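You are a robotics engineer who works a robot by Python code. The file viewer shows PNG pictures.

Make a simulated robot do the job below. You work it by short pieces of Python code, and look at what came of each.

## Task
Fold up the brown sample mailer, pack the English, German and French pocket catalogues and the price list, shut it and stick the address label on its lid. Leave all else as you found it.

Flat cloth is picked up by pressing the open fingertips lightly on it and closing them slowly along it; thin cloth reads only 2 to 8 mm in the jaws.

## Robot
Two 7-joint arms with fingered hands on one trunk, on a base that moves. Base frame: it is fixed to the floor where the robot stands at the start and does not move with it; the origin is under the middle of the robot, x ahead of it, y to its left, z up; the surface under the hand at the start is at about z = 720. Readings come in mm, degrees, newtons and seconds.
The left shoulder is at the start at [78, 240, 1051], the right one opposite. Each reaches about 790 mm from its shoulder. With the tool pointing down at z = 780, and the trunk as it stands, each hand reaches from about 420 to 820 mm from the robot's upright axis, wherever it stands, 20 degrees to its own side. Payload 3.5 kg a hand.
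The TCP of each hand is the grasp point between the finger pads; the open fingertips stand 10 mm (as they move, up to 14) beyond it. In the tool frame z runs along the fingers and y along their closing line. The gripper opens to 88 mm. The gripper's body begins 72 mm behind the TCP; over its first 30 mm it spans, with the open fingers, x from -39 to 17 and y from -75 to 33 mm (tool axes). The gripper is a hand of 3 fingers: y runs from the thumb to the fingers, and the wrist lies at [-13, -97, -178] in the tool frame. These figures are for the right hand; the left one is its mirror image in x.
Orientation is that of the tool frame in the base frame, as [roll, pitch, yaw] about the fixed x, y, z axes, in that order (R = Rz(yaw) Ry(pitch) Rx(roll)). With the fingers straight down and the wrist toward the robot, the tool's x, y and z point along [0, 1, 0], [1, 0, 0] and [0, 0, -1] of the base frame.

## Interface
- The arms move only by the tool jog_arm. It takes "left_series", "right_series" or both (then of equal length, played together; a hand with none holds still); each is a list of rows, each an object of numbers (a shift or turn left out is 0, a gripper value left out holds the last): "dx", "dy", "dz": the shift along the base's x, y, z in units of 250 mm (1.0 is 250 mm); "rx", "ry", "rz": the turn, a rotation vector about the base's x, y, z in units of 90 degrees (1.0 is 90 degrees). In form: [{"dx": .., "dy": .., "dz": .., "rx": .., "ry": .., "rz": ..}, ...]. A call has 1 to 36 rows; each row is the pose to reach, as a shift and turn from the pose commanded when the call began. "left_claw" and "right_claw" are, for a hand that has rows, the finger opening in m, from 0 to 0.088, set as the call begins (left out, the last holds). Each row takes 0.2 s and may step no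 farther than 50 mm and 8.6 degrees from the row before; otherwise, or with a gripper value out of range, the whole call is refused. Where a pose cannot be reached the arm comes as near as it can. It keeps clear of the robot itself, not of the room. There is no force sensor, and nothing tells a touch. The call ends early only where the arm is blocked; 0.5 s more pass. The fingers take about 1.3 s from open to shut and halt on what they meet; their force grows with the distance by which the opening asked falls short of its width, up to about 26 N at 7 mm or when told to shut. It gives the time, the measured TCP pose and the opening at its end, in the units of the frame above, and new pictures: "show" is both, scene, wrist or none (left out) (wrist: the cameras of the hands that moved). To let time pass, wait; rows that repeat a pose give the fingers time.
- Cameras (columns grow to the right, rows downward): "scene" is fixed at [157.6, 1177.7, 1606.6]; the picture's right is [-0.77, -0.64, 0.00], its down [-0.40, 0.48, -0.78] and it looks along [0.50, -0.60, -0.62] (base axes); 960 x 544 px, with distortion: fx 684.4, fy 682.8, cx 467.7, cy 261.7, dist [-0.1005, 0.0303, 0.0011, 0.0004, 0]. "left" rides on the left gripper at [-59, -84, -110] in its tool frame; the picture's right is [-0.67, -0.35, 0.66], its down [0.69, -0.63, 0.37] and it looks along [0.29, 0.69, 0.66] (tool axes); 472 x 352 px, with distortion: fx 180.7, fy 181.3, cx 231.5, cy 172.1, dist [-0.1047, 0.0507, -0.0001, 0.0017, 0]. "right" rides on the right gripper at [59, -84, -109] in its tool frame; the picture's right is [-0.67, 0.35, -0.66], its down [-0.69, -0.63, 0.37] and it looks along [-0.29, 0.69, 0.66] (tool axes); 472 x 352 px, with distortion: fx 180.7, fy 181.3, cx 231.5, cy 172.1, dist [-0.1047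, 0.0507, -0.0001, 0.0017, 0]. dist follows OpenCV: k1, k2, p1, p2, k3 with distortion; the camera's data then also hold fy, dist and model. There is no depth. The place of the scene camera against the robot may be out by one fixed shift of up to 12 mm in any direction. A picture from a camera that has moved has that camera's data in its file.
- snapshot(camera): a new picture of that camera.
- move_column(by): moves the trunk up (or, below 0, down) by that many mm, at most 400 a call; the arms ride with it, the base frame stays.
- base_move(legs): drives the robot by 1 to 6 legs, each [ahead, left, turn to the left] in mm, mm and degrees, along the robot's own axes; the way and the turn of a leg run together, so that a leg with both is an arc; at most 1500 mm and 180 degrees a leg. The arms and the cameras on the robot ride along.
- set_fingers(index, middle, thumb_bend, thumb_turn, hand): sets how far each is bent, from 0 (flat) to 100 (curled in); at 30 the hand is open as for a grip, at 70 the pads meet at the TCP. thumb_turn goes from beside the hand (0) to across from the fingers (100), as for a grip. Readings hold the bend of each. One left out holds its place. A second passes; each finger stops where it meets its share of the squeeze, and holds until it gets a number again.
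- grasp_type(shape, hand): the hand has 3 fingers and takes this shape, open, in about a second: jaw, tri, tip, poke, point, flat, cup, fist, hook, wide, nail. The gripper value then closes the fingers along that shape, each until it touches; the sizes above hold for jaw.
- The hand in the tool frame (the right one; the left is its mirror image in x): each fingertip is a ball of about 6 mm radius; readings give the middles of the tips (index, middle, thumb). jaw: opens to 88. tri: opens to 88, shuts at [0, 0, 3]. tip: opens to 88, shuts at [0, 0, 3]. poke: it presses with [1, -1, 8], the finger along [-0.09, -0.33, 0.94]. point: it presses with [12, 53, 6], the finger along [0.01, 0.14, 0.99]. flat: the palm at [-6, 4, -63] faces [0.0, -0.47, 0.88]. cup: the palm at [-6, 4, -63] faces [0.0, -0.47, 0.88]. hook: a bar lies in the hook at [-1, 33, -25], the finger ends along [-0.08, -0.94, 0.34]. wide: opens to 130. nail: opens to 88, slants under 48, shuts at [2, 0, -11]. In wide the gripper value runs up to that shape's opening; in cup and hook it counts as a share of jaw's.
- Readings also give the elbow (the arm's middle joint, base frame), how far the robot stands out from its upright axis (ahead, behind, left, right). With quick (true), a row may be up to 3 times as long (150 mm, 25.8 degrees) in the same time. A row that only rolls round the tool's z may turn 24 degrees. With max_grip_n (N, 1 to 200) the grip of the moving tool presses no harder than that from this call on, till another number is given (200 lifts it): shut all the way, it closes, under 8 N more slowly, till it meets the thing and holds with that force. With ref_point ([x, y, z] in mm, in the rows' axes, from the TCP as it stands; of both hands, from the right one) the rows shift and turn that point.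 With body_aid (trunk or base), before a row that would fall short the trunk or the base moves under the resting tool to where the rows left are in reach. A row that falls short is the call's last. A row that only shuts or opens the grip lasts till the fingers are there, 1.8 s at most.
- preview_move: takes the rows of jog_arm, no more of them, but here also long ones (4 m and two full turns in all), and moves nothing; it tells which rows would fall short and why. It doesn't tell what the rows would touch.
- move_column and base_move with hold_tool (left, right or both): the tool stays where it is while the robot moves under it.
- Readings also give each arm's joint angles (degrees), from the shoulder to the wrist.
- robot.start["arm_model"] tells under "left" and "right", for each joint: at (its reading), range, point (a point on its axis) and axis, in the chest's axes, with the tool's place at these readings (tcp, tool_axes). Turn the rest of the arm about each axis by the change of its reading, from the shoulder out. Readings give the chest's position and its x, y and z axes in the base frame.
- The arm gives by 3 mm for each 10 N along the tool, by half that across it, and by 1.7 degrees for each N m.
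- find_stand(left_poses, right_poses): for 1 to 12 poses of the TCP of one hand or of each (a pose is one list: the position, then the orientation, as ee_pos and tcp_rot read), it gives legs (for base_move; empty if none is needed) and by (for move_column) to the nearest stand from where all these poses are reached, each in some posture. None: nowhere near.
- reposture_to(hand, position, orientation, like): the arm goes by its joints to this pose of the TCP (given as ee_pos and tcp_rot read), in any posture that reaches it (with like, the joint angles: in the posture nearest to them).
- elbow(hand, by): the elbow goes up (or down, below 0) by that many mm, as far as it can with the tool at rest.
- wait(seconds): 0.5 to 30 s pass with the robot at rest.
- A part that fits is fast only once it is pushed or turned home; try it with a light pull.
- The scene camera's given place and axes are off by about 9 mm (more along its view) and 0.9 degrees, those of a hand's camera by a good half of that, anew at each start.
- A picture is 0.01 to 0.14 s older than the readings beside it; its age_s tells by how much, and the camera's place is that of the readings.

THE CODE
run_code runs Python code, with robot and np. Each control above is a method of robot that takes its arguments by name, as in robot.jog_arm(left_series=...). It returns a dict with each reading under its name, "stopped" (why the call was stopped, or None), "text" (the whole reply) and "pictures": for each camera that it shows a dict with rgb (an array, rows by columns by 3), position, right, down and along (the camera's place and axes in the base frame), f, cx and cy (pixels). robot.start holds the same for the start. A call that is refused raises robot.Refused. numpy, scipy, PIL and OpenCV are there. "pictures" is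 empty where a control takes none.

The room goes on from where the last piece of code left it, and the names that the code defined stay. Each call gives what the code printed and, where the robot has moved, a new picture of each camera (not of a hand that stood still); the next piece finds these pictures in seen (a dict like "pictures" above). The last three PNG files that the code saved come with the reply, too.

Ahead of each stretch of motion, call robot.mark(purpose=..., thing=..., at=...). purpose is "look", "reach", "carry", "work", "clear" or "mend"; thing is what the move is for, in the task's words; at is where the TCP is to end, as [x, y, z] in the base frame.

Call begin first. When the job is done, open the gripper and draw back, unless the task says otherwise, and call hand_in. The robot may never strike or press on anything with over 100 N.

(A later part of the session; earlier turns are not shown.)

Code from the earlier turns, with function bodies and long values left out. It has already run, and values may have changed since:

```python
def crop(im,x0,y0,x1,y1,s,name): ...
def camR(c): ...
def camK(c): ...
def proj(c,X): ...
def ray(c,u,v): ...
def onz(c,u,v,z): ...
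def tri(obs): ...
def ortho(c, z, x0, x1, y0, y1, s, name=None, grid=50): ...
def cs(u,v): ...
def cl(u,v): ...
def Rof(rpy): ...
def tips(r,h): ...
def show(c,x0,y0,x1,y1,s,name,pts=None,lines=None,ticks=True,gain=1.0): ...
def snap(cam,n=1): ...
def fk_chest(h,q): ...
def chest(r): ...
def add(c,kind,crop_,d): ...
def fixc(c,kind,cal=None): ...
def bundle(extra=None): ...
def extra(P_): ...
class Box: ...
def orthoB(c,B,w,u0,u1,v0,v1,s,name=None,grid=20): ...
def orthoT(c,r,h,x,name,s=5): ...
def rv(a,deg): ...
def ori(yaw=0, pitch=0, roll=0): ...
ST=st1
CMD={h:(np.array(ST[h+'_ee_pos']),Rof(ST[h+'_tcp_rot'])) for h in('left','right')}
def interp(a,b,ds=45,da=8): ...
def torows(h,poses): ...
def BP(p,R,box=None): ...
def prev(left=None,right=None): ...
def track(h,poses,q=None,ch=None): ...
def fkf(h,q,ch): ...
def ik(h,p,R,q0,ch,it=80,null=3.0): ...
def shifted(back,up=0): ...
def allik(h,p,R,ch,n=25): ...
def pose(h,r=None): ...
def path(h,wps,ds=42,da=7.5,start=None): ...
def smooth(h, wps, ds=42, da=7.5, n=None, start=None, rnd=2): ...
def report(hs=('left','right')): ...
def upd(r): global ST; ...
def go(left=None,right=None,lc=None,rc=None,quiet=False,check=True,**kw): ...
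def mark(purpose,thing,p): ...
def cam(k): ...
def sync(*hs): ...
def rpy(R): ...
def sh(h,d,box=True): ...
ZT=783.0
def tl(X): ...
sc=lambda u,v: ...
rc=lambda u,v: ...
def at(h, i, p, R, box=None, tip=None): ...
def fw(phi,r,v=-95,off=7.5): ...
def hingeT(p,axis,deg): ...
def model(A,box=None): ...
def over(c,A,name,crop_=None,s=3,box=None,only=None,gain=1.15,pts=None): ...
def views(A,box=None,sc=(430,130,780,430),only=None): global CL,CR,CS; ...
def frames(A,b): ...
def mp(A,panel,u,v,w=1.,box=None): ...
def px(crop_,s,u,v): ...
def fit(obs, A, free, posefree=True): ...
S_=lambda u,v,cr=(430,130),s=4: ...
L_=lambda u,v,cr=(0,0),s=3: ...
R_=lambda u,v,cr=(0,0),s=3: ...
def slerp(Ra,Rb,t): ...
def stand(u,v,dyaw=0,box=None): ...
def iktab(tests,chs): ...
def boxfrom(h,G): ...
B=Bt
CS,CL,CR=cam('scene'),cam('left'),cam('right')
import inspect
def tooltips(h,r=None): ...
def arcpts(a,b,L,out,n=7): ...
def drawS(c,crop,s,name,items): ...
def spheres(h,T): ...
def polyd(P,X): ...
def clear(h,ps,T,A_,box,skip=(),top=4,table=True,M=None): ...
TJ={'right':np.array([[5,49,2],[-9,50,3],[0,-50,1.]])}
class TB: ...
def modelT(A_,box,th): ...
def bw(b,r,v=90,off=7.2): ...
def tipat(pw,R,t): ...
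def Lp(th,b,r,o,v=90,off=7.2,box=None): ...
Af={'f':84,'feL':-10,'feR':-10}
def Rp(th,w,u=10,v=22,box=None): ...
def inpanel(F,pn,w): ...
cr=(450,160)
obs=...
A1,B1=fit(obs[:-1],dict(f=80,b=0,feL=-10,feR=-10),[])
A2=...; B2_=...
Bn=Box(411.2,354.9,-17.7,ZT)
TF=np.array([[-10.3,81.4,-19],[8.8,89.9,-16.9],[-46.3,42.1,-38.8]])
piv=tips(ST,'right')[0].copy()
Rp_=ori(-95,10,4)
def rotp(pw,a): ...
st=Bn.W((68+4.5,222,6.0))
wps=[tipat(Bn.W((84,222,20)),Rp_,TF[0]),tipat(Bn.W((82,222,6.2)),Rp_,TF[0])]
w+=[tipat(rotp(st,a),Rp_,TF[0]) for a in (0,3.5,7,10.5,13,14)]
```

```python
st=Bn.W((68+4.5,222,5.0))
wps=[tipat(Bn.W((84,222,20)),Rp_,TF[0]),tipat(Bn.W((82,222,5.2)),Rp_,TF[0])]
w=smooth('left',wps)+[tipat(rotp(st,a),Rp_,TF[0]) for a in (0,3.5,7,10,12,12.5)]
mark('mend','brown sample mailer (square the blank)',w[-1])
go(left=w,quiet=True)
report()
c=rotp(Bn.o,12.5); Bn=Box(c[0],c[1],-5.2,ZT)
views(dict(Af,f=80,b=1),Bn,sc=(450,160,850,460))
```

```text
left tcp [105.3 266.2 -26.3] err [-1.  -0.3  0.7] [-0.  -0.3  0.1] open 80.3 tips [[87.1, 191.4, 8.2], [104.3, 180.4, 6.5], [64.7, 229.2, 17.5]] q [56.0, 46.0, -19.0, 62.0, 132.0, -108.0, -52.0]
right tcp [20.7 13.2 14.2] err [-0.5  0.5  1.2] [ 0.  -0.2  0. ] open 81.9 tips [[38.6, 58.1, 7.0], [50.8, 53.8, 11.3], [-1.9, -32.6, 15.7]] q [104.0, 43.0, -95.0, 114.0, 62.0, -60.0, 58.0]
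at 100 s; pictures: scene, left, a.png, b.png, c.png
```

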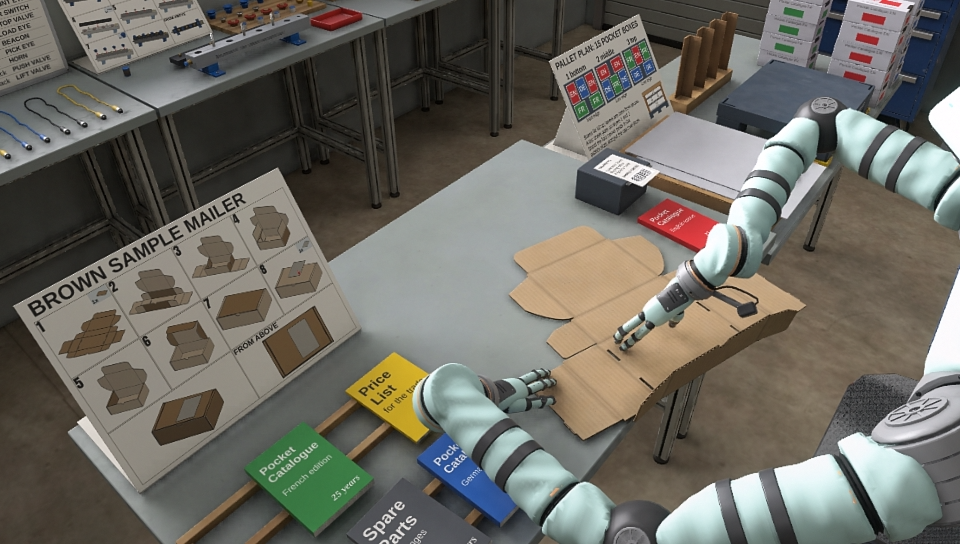

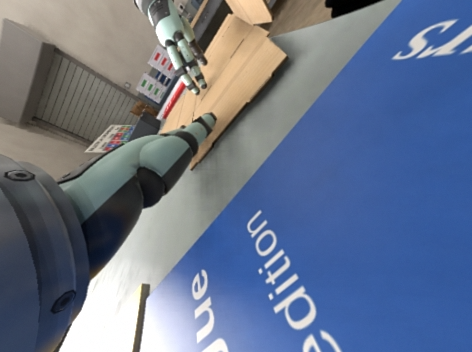

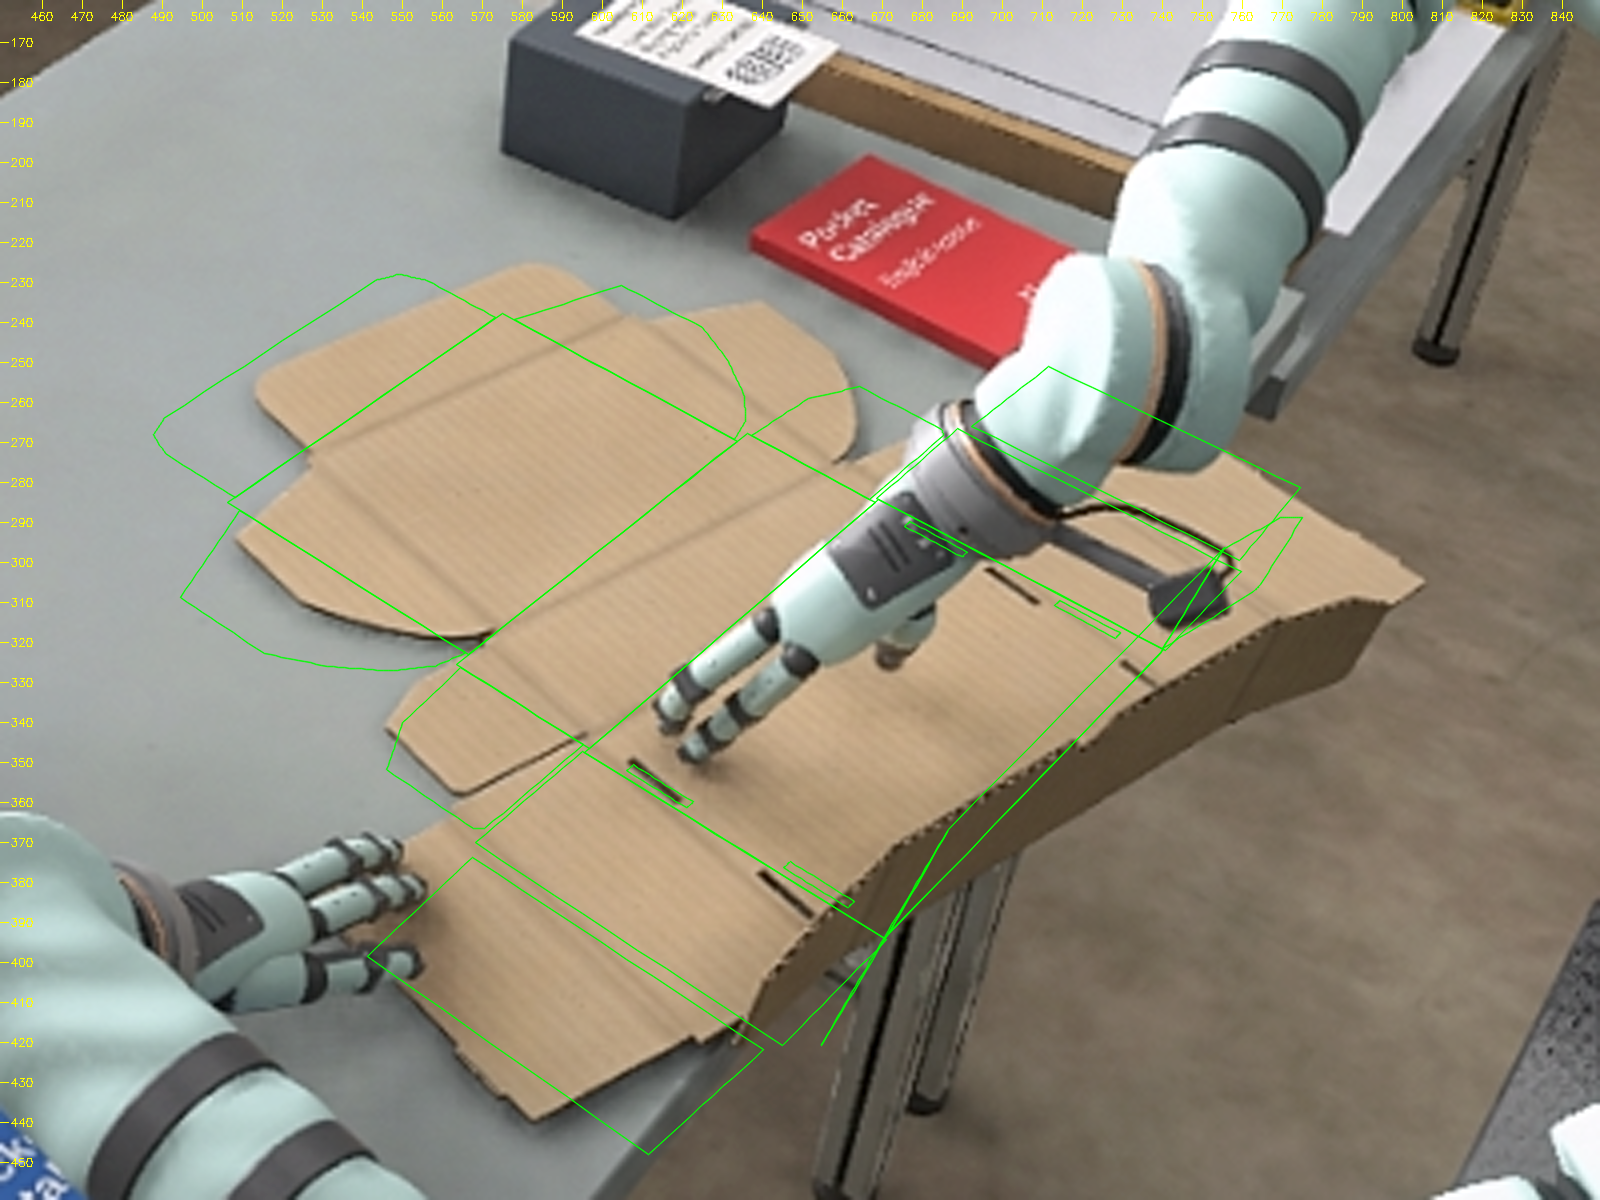

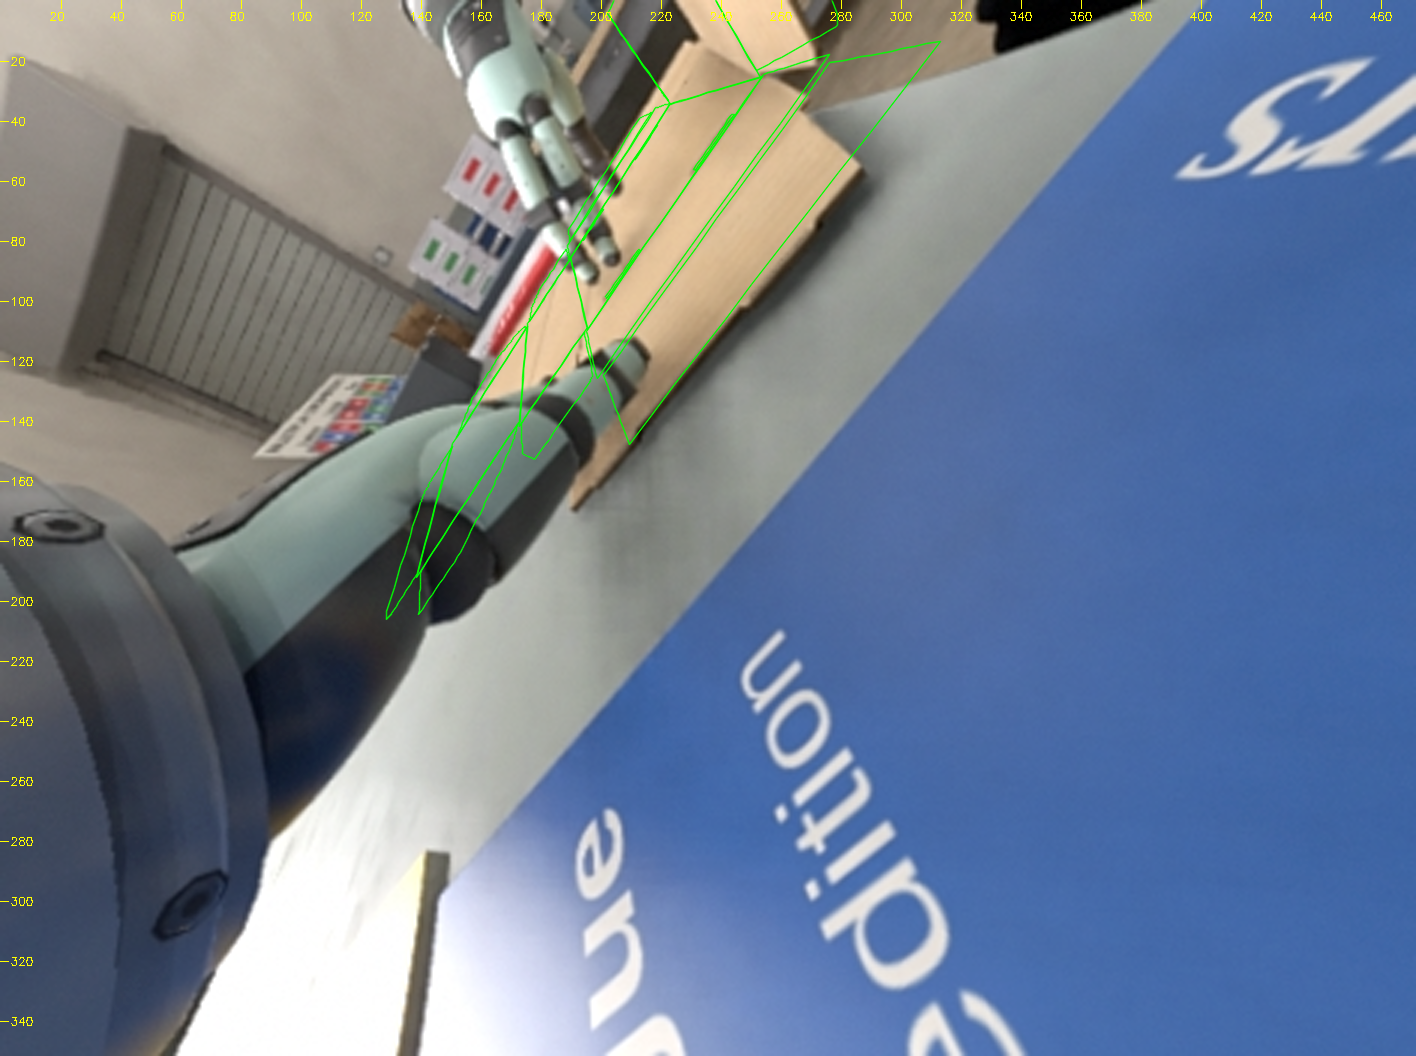

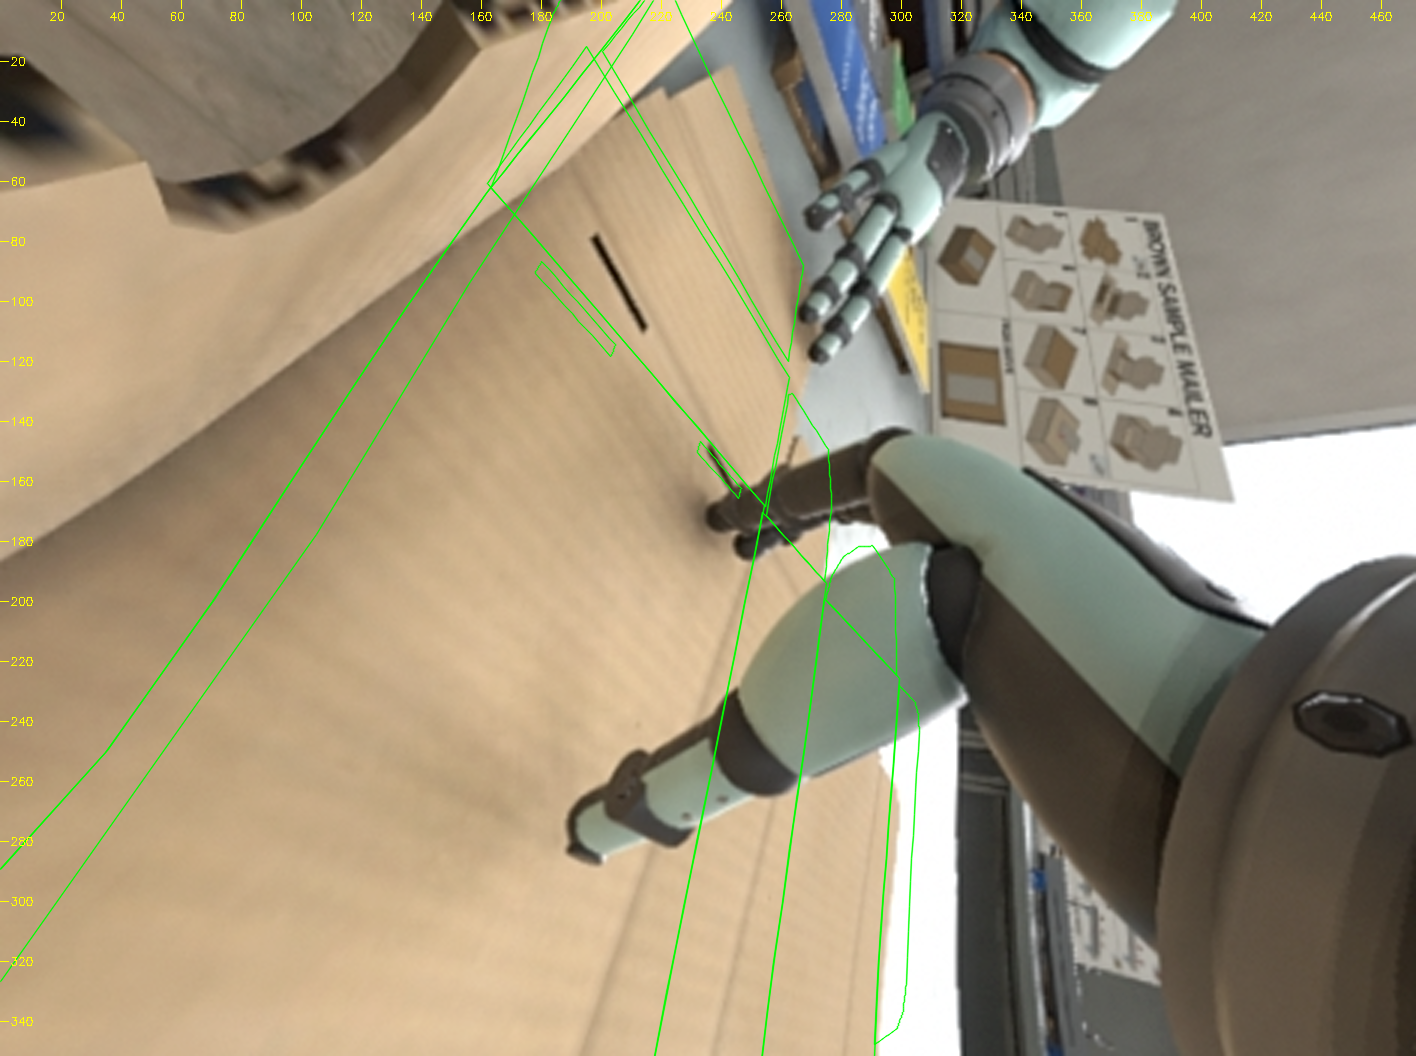

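```python
Bn=Box(411.2,354.9,-17.7,ZT); Af={'f':80,'feL':-10,'feR':-10}
ch=chest(ST); qr=np.array(ST['right_joint angles'])
for dl in (60,68,72,76,78,80):
    ps=BP((-79,0,48),ori(dl,0,0),Bn); r=ik('right',*ps,qr,ch)
    X=[(n,ps[0]+ps[1]@q,rr) for n,q,rr in spheres('right',TJ['right'])]
    P=model(Af,Bn)['f']
    d={g:round(min(polyd(P,x)[0]-rr-1 for n,x,rr in X if n.startswith(g)),1) for g in ('idx','mid','th','palm','cam','flange')}
    print(dl,np.round(r[0]),round(r[1],1),d)
print(prev(right=[BP((-40,0,90),ori(62,0,0),Bn),BP((-79,0,90),ori(62,0,0),Bn),BP((-79,0,48),ori(62,0,0),Bn),BP((-79,0,48),ori(76,0,0),Box(437,372,0,ZT))]))
```

```text
60 [ 85.  44. -71. 135.  73. -94.  96.] 0.1 {'idx': np.float64(12.8), 'mid': np.float64(25.1), 'th': np.float64(9.3), 'palm': np.float64(39.8), 'cam': np.float64(119.2), 'flange': np.float64(65.1)}
68 [ 83.  46. -69. 134.  73. -87.  83.] 0.1 {'idx': np.float64(6.4), 'mid': np.float64(19.4), 'th': np.float64(4.0), 'palm': np.float64(39.7), 'cam': np.float64(114.0), 'flange': np.float64(64.2)}
72 [ 82.  47. -68. 134.  74. -83.  76.] 0.1 {'idx': np.float64(3.2), 'mid': np.float64(16.4), 'th': np.float64(1.2), 'palm': np.float64(39.6), 'cam': np.float64(111.1), 'flange': np.float64(63.8)}
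76 [ 82.  47. -68. 133.  75. -80.  70.] 0.1 {'idx': np.float64(-0.2), 'mid': np.float64(13.3), 'th': np.float64(-1.7), 'palm': np.float64(39.6), 'cam': np.float64(108.0), 'flange': np.float64(63.6)}
78 [ 82.  48. -68. 133.  76. -78.  67.] 0.1 {'idx': np.float64(-1.8), 'mid': np.float64(11.7), 'th': np.float64(-3.1), 'palm': np.float64(39.5), 'cam': np.float64(106.4), 'flange': np.float64(63.6)}
80 [ 82.  48. -67. 132.  77. -77.  63.] 0.1 {'idx': np.float64(-3.5), 'mid': np.float64(10.0), 'th': np.float64(-4.6), 'palm': np.float64(39.5), 'cam': np.float64(104.8), 'flange': np.float64(63.5)}
every row is in reach
right fingertips at the last pose, as now bent (base frame): [[365.0, 420.0, 829.0], [379.0, 419.0, 828.0], [346.0, 323.0, 831.0]]
at 100 s; pictures: scene
```

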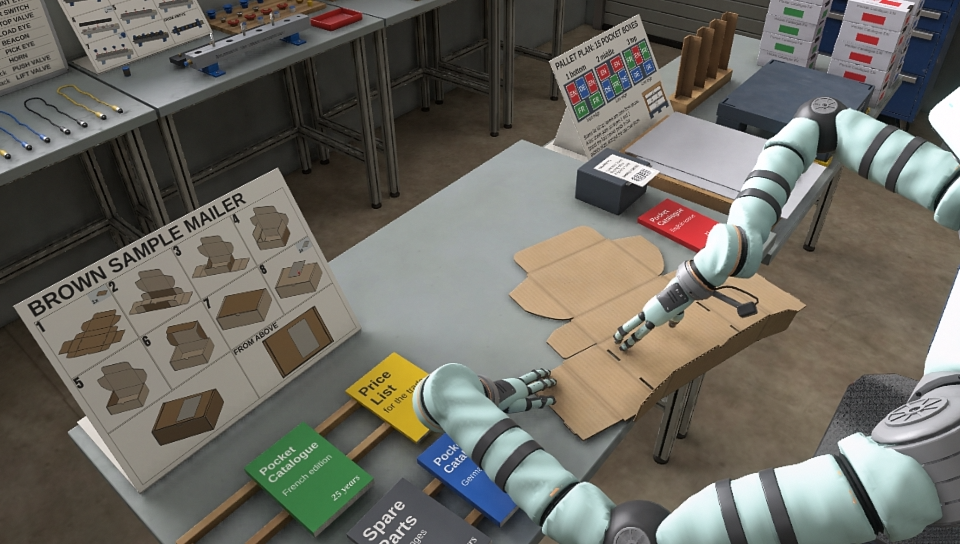

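```python
OBS={'german':(425,576,692,802,807.5),'price':(598,746,669,775,800.5),'french':(600,748,856,961,805),'grey':(420,570,830,940,808),'bar':(400,770,683,712,795),'english':(473,631,-12,112,794),'printer':(674,779,-25,92,853),'label':(640,755,-6,71,856)}
def obsd(h,ps,T,top=2):
    p,R=ps; S=spheres(h,T); X=np.array([p+R@q for n,q,r in S]); rr=np.array([r for n,q,r in S]); out=[]
    for k,(x0,x1,y0,y1,z1) in OBS.items():
        d=np.linalg.norm(np.maximum(0,np.maximum([x0,y0,(850 if k=='label' else 700)]-X,X-[x1,y1,z1])),axis=1)-rr; i=d.argmin(); out.append((round(float(d[i]),1),k,S[i][0]))
    return sorted(out)[:top]
Bt=Box(436,378,0,ZT)
pl,Rl_=CMD['left']; pr,Rr=CMD['right']
Rw=ori(-90,12,-6)
wl=smooth('left',[(pl+np.array([6,0,22]),Rl_),tipat(Bt.W((150,185,32)),Rw,TF[0])])
Rs=Bn.R@ori(62,0,0)
wr=smooth('right',[(pr+np.array([-5,0,30]),slerp(Rr,Rs,0.15)),(Bn.W((-48,3,92)),slerp(Rr,Rs,0.7)),(Bn.W((-78,0,86)),Rs),(Bn.W((-79.5,0,46)),Rs)])
for ps in wr: print(Bn.L(ps[0]).round(),clear('right',ps,TJ['right'],Af,Bn,top=2))
for ps in wl: print(B.L(ps[0]+ps[1]@TF[0]).round(),clear('left',ps,TF,Af,Bn,top=2),obsd('left',ps,TF))
def blend(b0,b1,t):
    y0,y1=rpy(b0.R)[2],rpy(b1.R)[2]; f0=b0.W((-79,0,0)); f1=b1.W((-79,0,0)); yw=y0+(y1-y0)*t
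    c=f0+(f1-f0)*t+rv([0,0,1],yw)@np.array([79,0,0]); return Box(c[0],c[1],yw,ZT)
wr2=[BP((-79.7,0,46),ori(68,0,0),Bn),BP((-79.7,0,46),ori(74,0,0),Bn)]+[BP((-79.7,0,46),ori(74.7,0,0),blend(Bn,Bt,t)) for t in (0.15,0.35,0.55,0.75,0.9,1)]
print(prev(right=wr+wr2))
```

```text
[28. 35. 35.] [(22.1, 'base', 'idx7'), (24.1, 'table', 'idx7')]
[ 1. 23. 61.] [(48.8, 'base', 'idx7'), (50.8, 'table', 'idx7')]
[-31.  11.  80.] [(29.9, 'f', 'th7'), (69.0, 'base', 'idx7')]
[-61.   2.  89.] [(13.1, 'f', 'th7'), (59.8, 'feR', 'th7')]
[-79.   0.  66.] [(11.3, 'f', 'th6'), (54.6, 'base', 'mid7')]
[-79.   0.  46.] [(8.6, 'f', 'th5'), (35.0, 'base', 'mid7')]
[ 99. 191.  24.] [(16.5, 'iL', 'idx7'), (18.5, 'table', 'idx7')] [(25.4, 'german', 'th0'), (33.7, 'bar', 'th1')]
[135. 194.  31.] [(23.4, 'table', 'mid7'), (29.6, 'iL', 'idx7')] [(26.6, 'german', 'th0'), (33.8, 'price', 'th0')]
[153. 196.  32.] [(23.7, 'table', 'mid7'), (42.2, 'iL', 'idx7')] [(28.5, 'price', 'th1'), (30.0, 'german', 'th1')]
every row is in reach
right fingertips at the last pose, as now bent (base frame): [[364.0, 426.0, 827.0], [378.0, 424.0, 826.0], [343.0, 329.0, 829.0]]
at 100 s; pictures: scene
```

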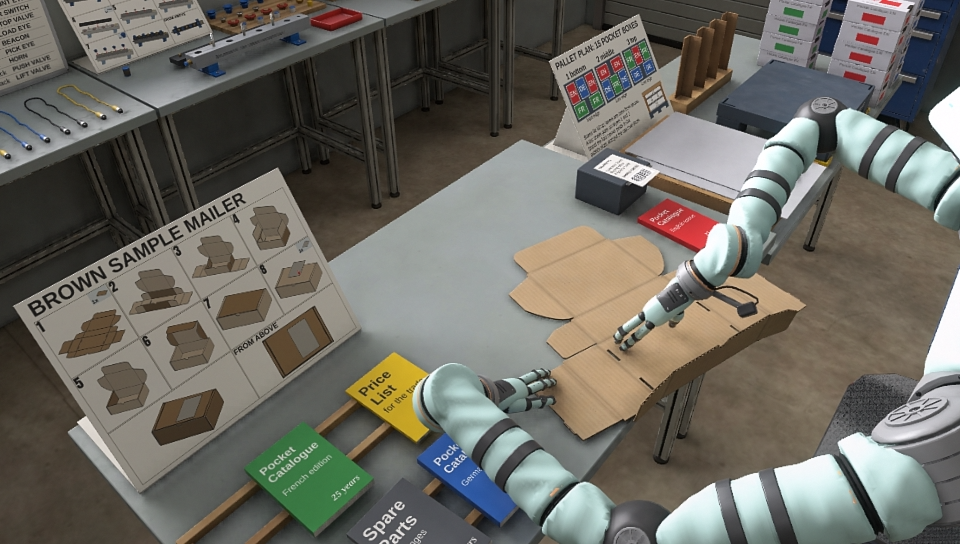

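```python
def pad(a,n): return a+[a[-1]]*(n-len(a))
W=wr+wr2
mark('mend','brown sample mailer (square the blank by its front wall)',W[-1])
go(left=pad(wl,len(W)),right=W,quiet=True)
report()
views(Af,Bt,sc=(450,180,850,480))
```

```text
PREVIEW left hand would fall short: row 3, 4, 5, 6, 7, 8, 9, 10, 11, 12, 13, 14 (row 3: the arm is stretched; short by 7.0 mm and 1.0 degrees; the last pose is in reach with the trunk moved by -100.0 mm; with body_aid the robot looks for a place from which the rows are in reach)
left fingertips at the last pose, as now bent (base frame): [[585.0, 563.0, 818.0], [604.0, 554.0, 814.0], [562.0, 600.0, 830.0]]
right fingertips at the last pose, as now bent (base frame): [[364.0, 426.0, 827.0], [378.0, 424.0, 826.0], [343.0, 329.0, 829.0]]
Traceback (most recent call last):
  File "code91", line 4, in <module>
    go(left=pad(wl,len(W)),right=W,quiet=True)
    ~~^^^^^^^^^^^^^^^^^^^^^^^^^^^^^^^^^^^^^^^^
  File "code18", line 44, in go
    if not t.startswith('every row is in reach'): print('PREVIEW',t); raise RuntimeError('not in reach')
                                                                      ^^^^^^^^^^^^^^^^^^^^^^^^^^^^^^^^^^
RuntimeError: not in reach
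at 100 s; pictures: scene
```

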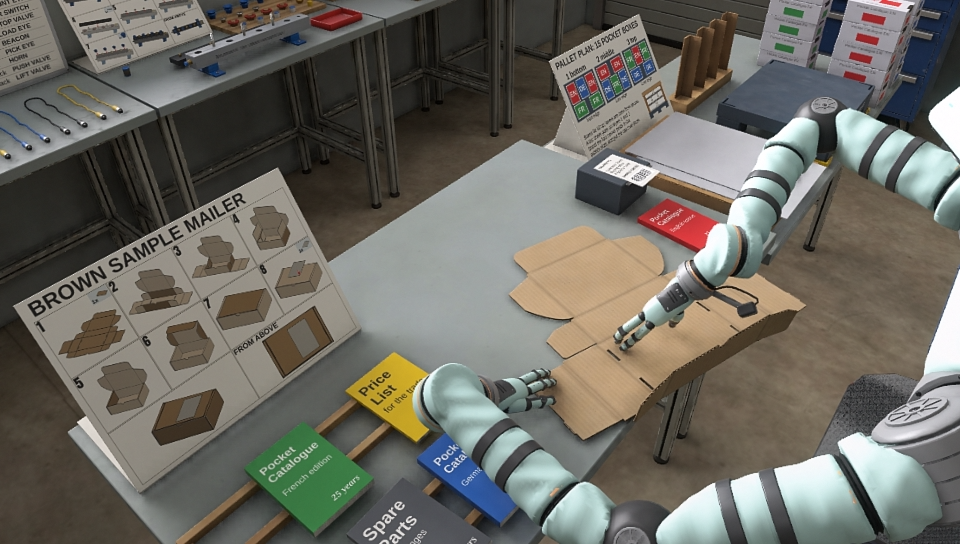

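```python
ql=np.array(ST['left_joint angles'])
for yaw in (-90,-82,-75):
  for roll in (0,6):
    row=[]
    for v,w,pit in [(185,32,12),(140,20,14),(110,12,18),(85,9,20)]:
        ps=tipat(Bt.W((150,v,w)),ori(yaw,pit,roll),TF[0]); r=ik('left',*ps,ql,ch)
        row.append((int(r[0][3]),round(r[1],1),obsd('left',ps,TF,1)[0]))
    print(yaw,roll,row)
print(clear('left',tipat(Bt.W((150,85,9)),ori(-82,20,0),TF[0]),TF,None,Bt,M=modelT(Af,Bt,10),top=6))
```

```text
-90 0 [(21, np.float64(0.1), (29.4, 'german', 'th1')), (29, np.float64(0.1), (30.5, 'price', 'th0')), (27, np.float64(0.1), (14.5, 'german', 'cam')), (28, np.float64(0.1), (20.1, 'price', 'fl2'))]
-90 6 [(35, np.float64(0.1), (28.7, 'german', 'th1')), (40, np.float64(0.1), (29.2, 'german', 'cam')), (37, np.float64(0.1), (9.3, 'german', 'cam')), (37, np.float64(0.1), (18.7, 'german', 'cam'))]
-82 0 [(46, np.float64(0.1), (26.3, 'german', 'th0')), (50, np.float64(0.1), (29.7, 'german', 'flange')), (50, np.float64(0.1), (18.1, 'german', 'cam')), (50, np.float64(0.1), (23.1, 'price', 'fl2'))]
-82 6 [(53, np.float64(0.1), (27.0, 'german', 'th0')), (56, np.float64(0.1), (29.2, 'german', 'cam')), (55, np.float64(0.1), (13.8, 'german', 'cam')), (55, np.float64(0.1), (25.9, 'bar', 'cam'))]
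-75 0 [(59, np.float64(0.1), (27.0, 'german', 'th0')), (62, np.float64(0.1), (30.2, 'german', 'flange')), (62, np.float64(0.1), (23.0, 'german', 'fl2')), (62, np.float64(0.1), (27.1, 'german', 'fl2'))]
-75 6 [(64, np.float64(0.1), (27.9, 'german', 'th0')), (67, np.float64(0.1), (29.3, 'german', 'cam')), (66, np.float64(0.1), (21.6, 'german', 'cam')), (66, np.float64(0.1), (29.4, 'german', 'fl2'))]
[(-0.3, 'lfL', 'mid1'), (0.1, 'beL', 'th3'), (3.0, 'table', 'idx7'), (7.4, 'b', 'idx4'), (8.5, 'lid', 'idx5'), (15.3, 'iL', 'cam')]
at 100 s; pictures: none, as the robot has not moved
```

```python
Rw=ori(-84,12,0)
wl=smooth('left',[(pl+np.array([6,0,22]),Rl_),tipat(Bt.W((150,178,30)),Rw,TF[0])],n=5)
mark('mend','brown sample mailer (square the blank by its front wall)',W[-1])
go(left=pad(wl,len(W)),right=W,quiet=True)
report()
views(Af,Bt,sc=(450,180,850,480))
```

```text
left tcp [154.1 265.   -5.2] err [-1.2 -0.3  0.3] [-0.  -0.  -0.1] open 80.3 tips [[152.7, 189.7, 32.7], [171.5, 181.9, 30.0], [124.4, 223.0, 42.7]] q [66.0, 43.0, -20.0, 46.0, 130.0, -105.0, -49.0]
right tcp [-76.   11.8  48. ] err [0.7 0.8 2. ] [ 0.1  0.2 -0.1] open 82.0 tips [[-68.2, 62.5, 46.1], [-54.6, 57.6, 44.4], [-89.0, -36.2, 47.6]] q [108.0, 54.0, -95.0, 126.0, 79.0, -41.0, 43.0]
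at 103 s; pictures: scene, right, left, a.png, b.png, c.png
```

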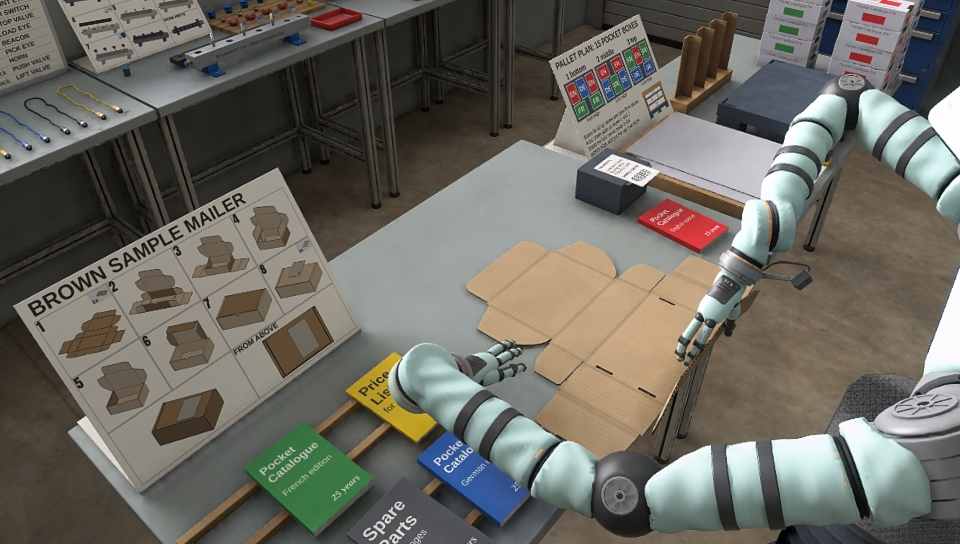

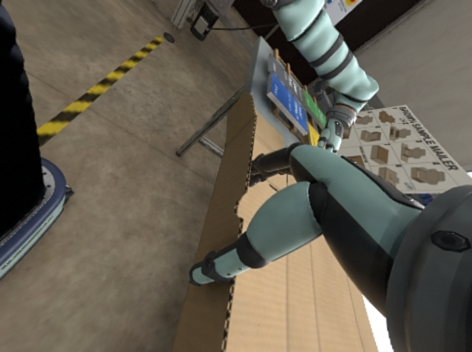

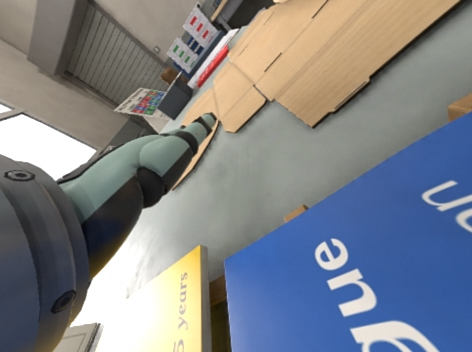

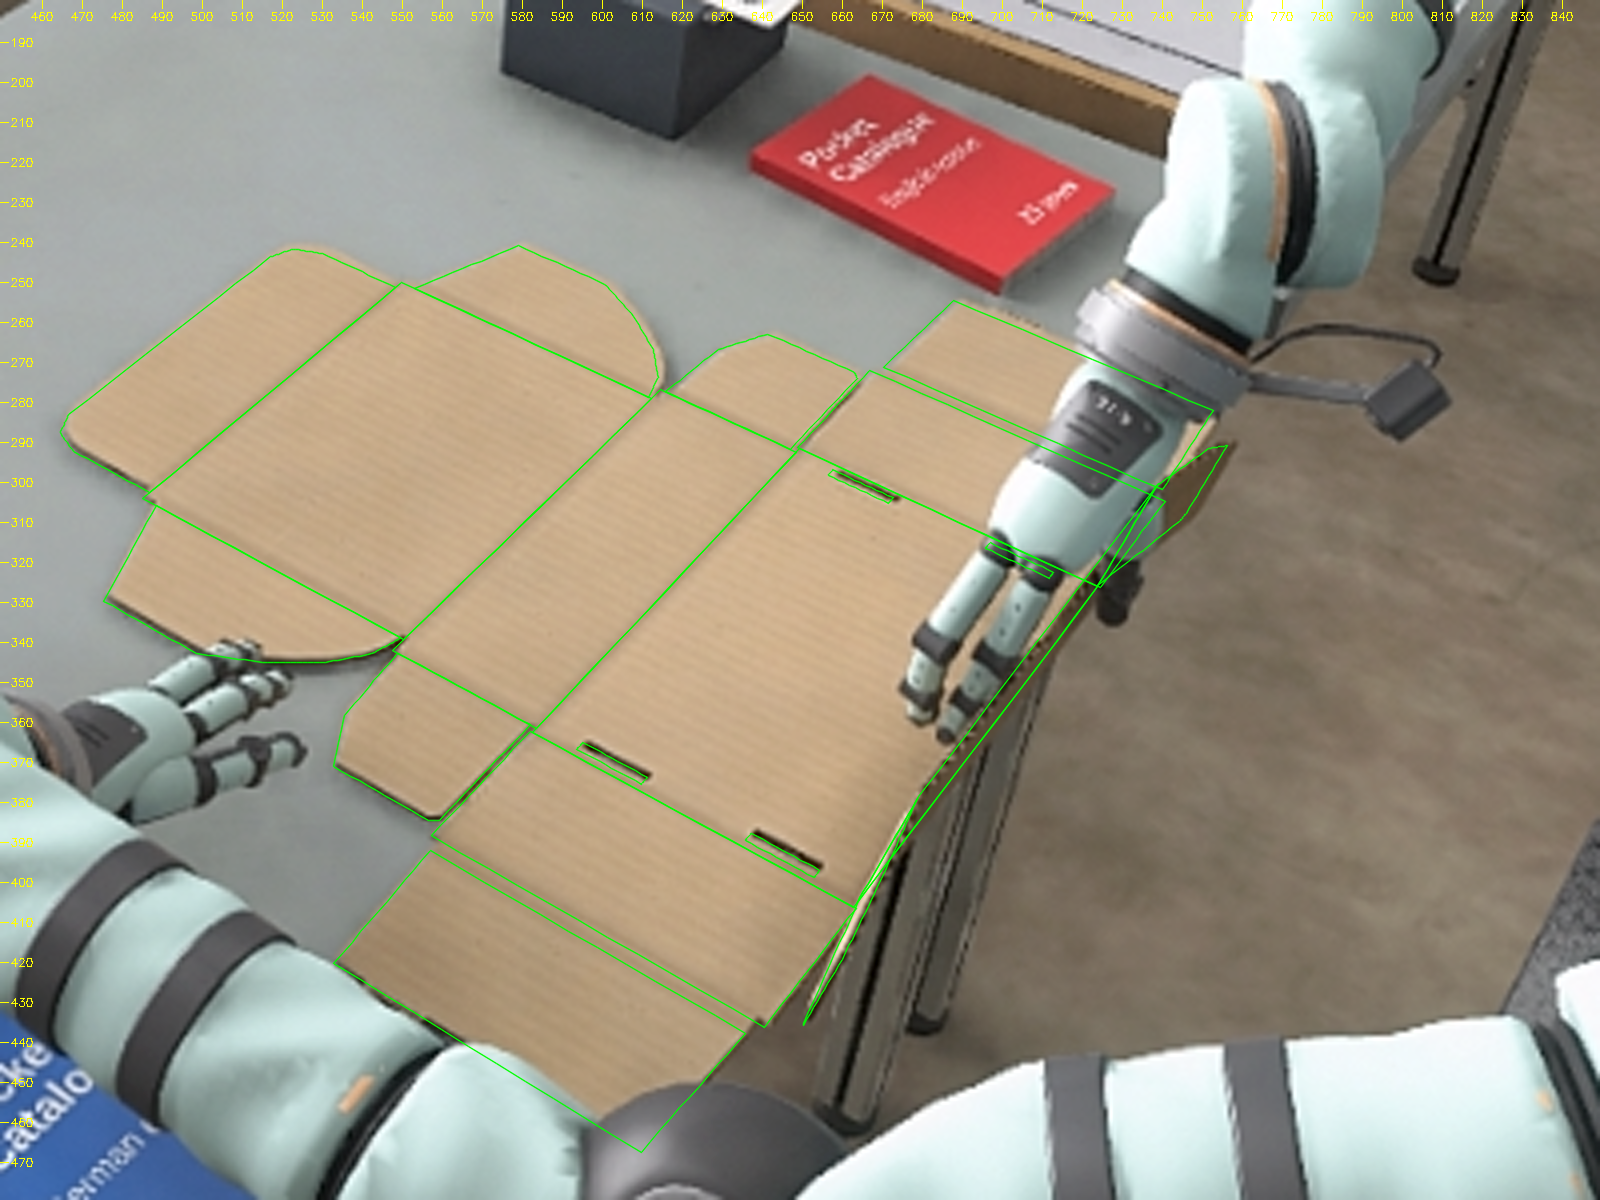

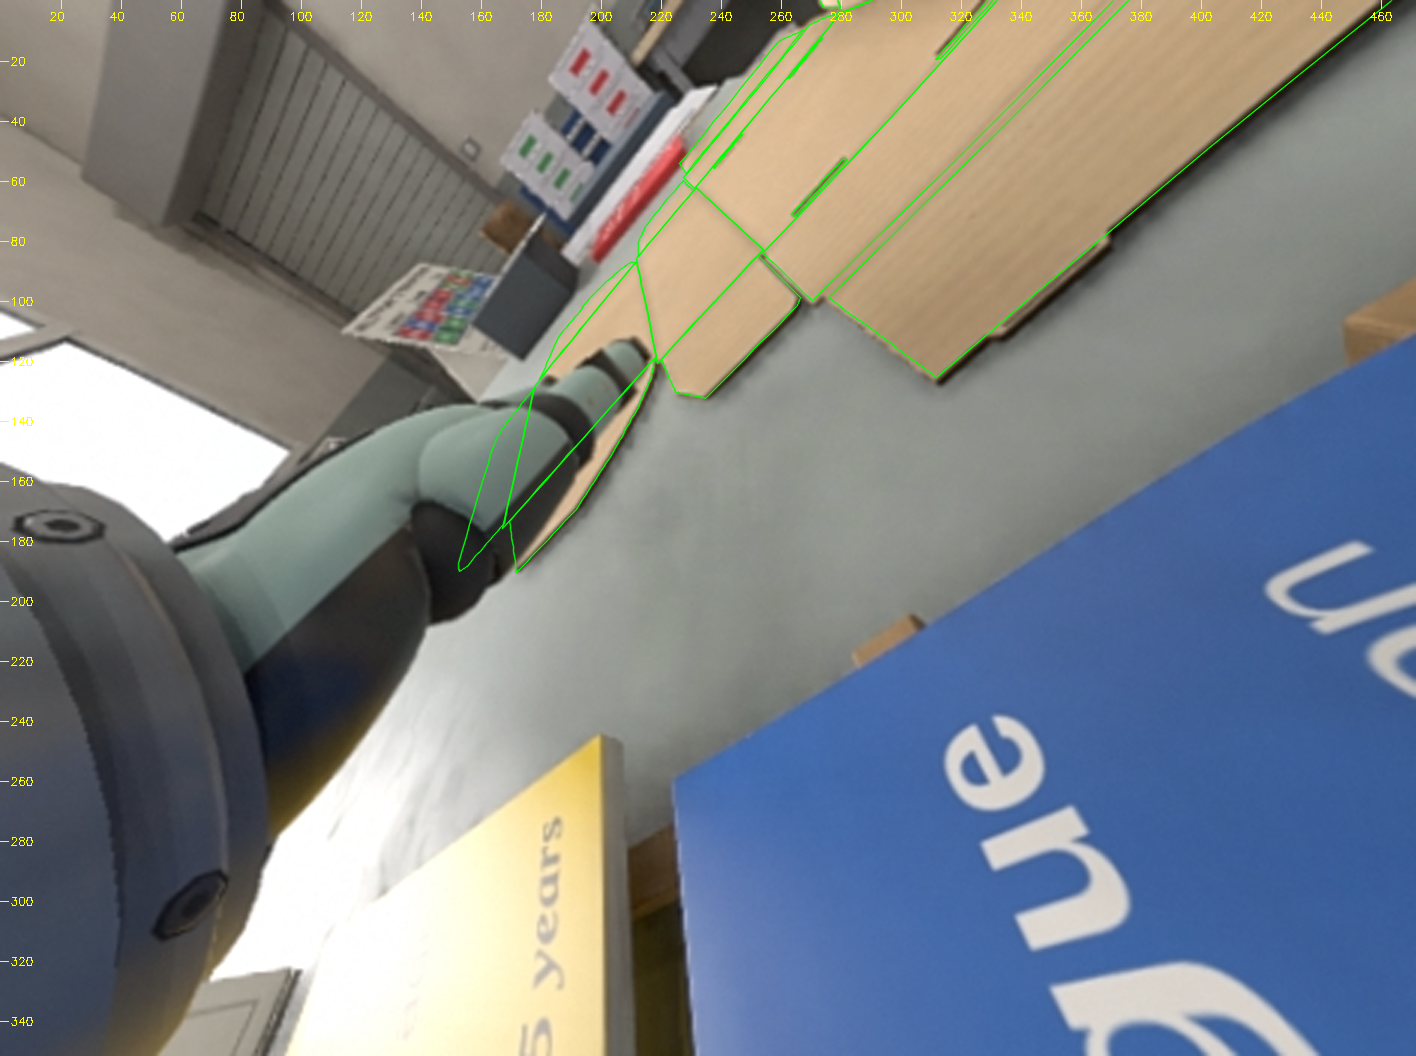

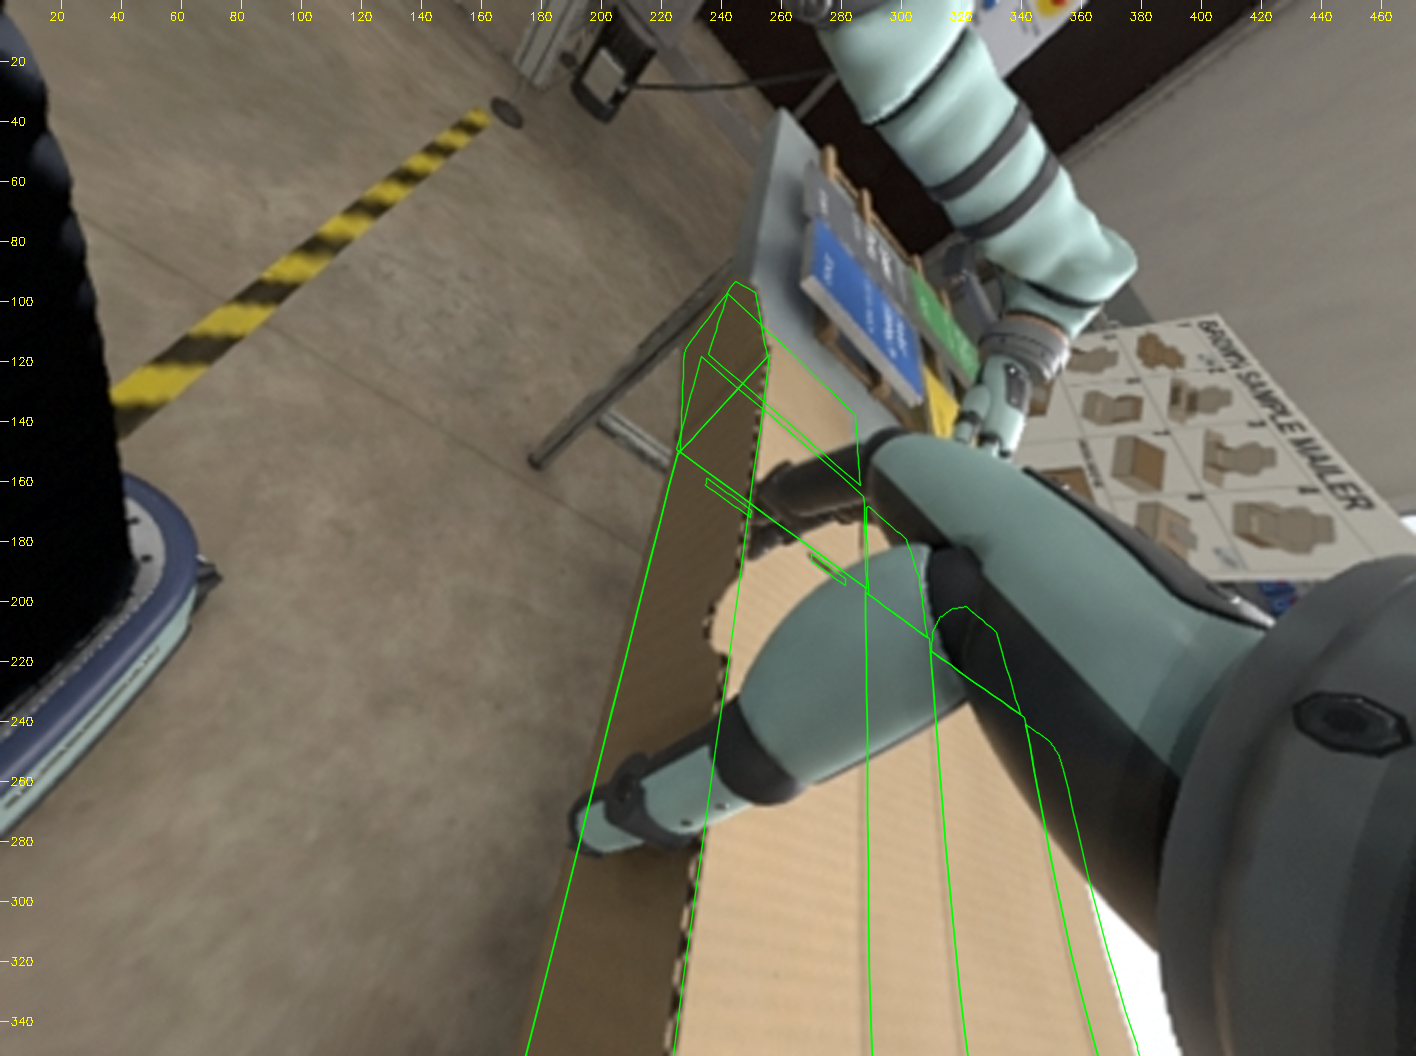

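```python
cr=(450,180)
obs=[(*S_(583,741,cr),'base',(52.5,104)),(*S_(651,775,cr),'base',(23,104)),(*S_(752,831,cr),'base',(-23,104)),(*S_(823,868,cr),'base',(-52.5,104)),
(*S_(837,471,cr),'base',(52.5,-104)),(*S_(899,499,cr),'base',(23,-104)),(*L_(792,215),'base',(52.5,104)),(*L_(846,158),'base',(23,104)),(*L_(938,381),'iL',(68,252.5)),(*S_(404,637,cr),'lid',(140.5,101))]
A1,B2=fit(obs,Af,[])
ths=[]
for yaw,pit,roll in [(75,8,0),(70,8,0),(70,8,5),(75,10,5),(65,10,0)]:
    ps=tipat(B2.W((-61.5,-20,8)),B2.R@ori(yaw,pit,roll),TJ['right'][2])
    print(yaw,pit,roll,[B2.L(ps[0]+ps[1]@t).round() for t in TJ['right']],clear('right',ps,TJ['right'],Af,B2,skip=('base',),table=False,top=2))
    X=[(n,ps[0]+ps[1]@q,rr) for n,q,rr in spheres('right',TJ['right'])]; P=model(Af,B2)['f']
    print('   ',[(n,round(polyd(P,x)[0]-rr-1,1)) for n,x,rr in X if n.startswith('th')])
```

```text
shift [ 1.7  8.8 -0.2] pose [434.7 375.8 783. ] -0.2 {} res [0.9 0.9 0.9 0.9 0.6 1.2 1.6 1.4 3.6 1.1]
75 8 0 [array([-41.,  76.,  21.]), array([-27.,  74.,  20.]), array([-62., -20.,   8.])] [(3.6, 'f', 'th7'), (32.2, 'oL', 'idx7')]
    [('th0', np.float64(11.7)), ('th1', np.float64(6.2)), ('th2', np.float64(5.9)), ('th3', np.float64(7.8)), ('th4', np.float64(7.3)), ('th5', np.float64(5.7)), ('th6', np.float64(4.6)), ('th7', np.float64(3.6))]
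70 8 0 [array([-33.,  74.,  21.]), array([-19.,  70.,  20.]), array([-62., -20.,   8.])] [(3.6, 'f', 'th7'), (34.1, 'oL', 'idx7')]
    [('th0', np.float64(12.7)), ('th1', np.float64(7.2)), ('th2', np.float64(6.8)), ('th3', np.float64(8.5)), ('th4', np.float64(7.8)), ('th5', np.float64(6.0)), ('th6', np.float64(4.8)), ('th7', np.float64(3.6))]
70 8 5 [array([-32.,  74.,  21.]), array([-18.,  70.,  19.]), array([-62., -20.,   8.])] [(3.6, 'f', 'th7'), (34.6, 'oL', 'idx7')]
    [('th0', np.float64(18.0)), ('th1', np.float64(12.5)), ('th2', np.float64(11.3)), ('th3', np.float64(12.2)), ('th4', np.float64(10.5)), ('th5', np.float64(7.9)), ('th6', np.float64(5.7)), ('th7', np.float64(3.6))]
75 10 5 [array([-40.,  75.,  25.]), array([-26.,  73.,  23.]), array([-62., -20.,   8.])] [(3.6, 'f', 'th7'), (35.0, 'oL', 'idx7')]
    [('th0', np.float64(16.8)), ('th1', np.float64(11.2)), ('th2', np.float64(10.1)), ('th3', np.float64(11.2)), ('th4', np.float64(9.8)), ('th5', np.float64(7.4)), ('th6', np.float64(5.5)), ('th7', np.float64(3.6))]
65 10 0 [array([-25.,  71.,  24.]), array([-12.,  66.,  23.]), array([-61., -20.,   8.])] [(3.6, 'f', 'th7'), (38.7, 'oL', 'idx7')]
    [('th0', np.float64(13.1)), ('th1', np.float64(7.4)), ('th2', np.float64(6.9)), ('th3', np.float64(8.6)), ('th4', np.float64(7.9)), ('th5', np.float64(6.1)), ('th6', np.float64(4.8)), ('th7', np.float64(3.6))]
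at 103 s; pictures: none, as the robot has not moved
```

```python
sync('right')
pr,Rr=CMD['right']; Rt=B2.R@ori(72,8,6); th=TJ['right'][2]
R68=B2.R@ori(67,0,0)
wps=[(pr+np.array([0,0,3]),R68),(pr+np.array([0,0,30]),R68),tipat(B2.W((-80,-38,83)),slerp(R68,Rt,0.4),th),tipat(B2.W((-58,-25,70)),slerp(R68,Rt,0.8),th),tipat(B2.W((-58,-20,35)),Rt,th),tipat(B2.W((-60.5,-20,12)),Rt,th),tipat(B2.W((-60.5,-20,6)),Rt,th),tipat(B2.W((-60.3,-20,3)),Rt,th)]
for ps in wps: print(clear('right',ps,TJ['right'],Af,B2,table=False,top=2))
mark('work','brown sample mailer (tip the blank to get under its back wall)',wps[-1])
go(right=wps,quiet=True)
report(('right',))
views(dict(Af,tilt=-9,dz=18),Box(B2.o[0]-1,B2.o[1],-0.2,ZT),sc=(450,180,850,480))
```

```text
[(3.7, 'f', 'th5'), (40.0, 'base', 'mid7')]
[(9.7, 'f', 'th7'), (54.1, 'feL', 'idx7')]
[(7.8, 'f', 'th7'), (57.6, 'feL', 'idx7')]
[(17.8, 'f', 'th7'), (59.2, 'feL', 'idx7')]
[(11.7, 'f', 'th7'), (27.0, 'base', 'th7')]
[(4.0, 'base', 'th7'), (5.3, 'f', 'th7')]
[(-2.0, 'base', 'th7'), (4.2, 'f', 'th7')]
[(-5.0, 'base', 'th7'), (3.9, 'f', 'th7')]
right tcp [-42.   35.1  11.1] err [ 0.5 -0.5  0.2] [-0.4  0.1  0.2] open 80.7 tips [[-29.5, 83.4, 16.6], [-18.3, 79.8, 13.1], [-58.2, -12.1, 3.6]] q [98.0, 50.0, -93.0, 115.0, 76.0, -30.0, 35.0]
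at 106 s; pictures: scene, right, a.png, b.png, c.png
```

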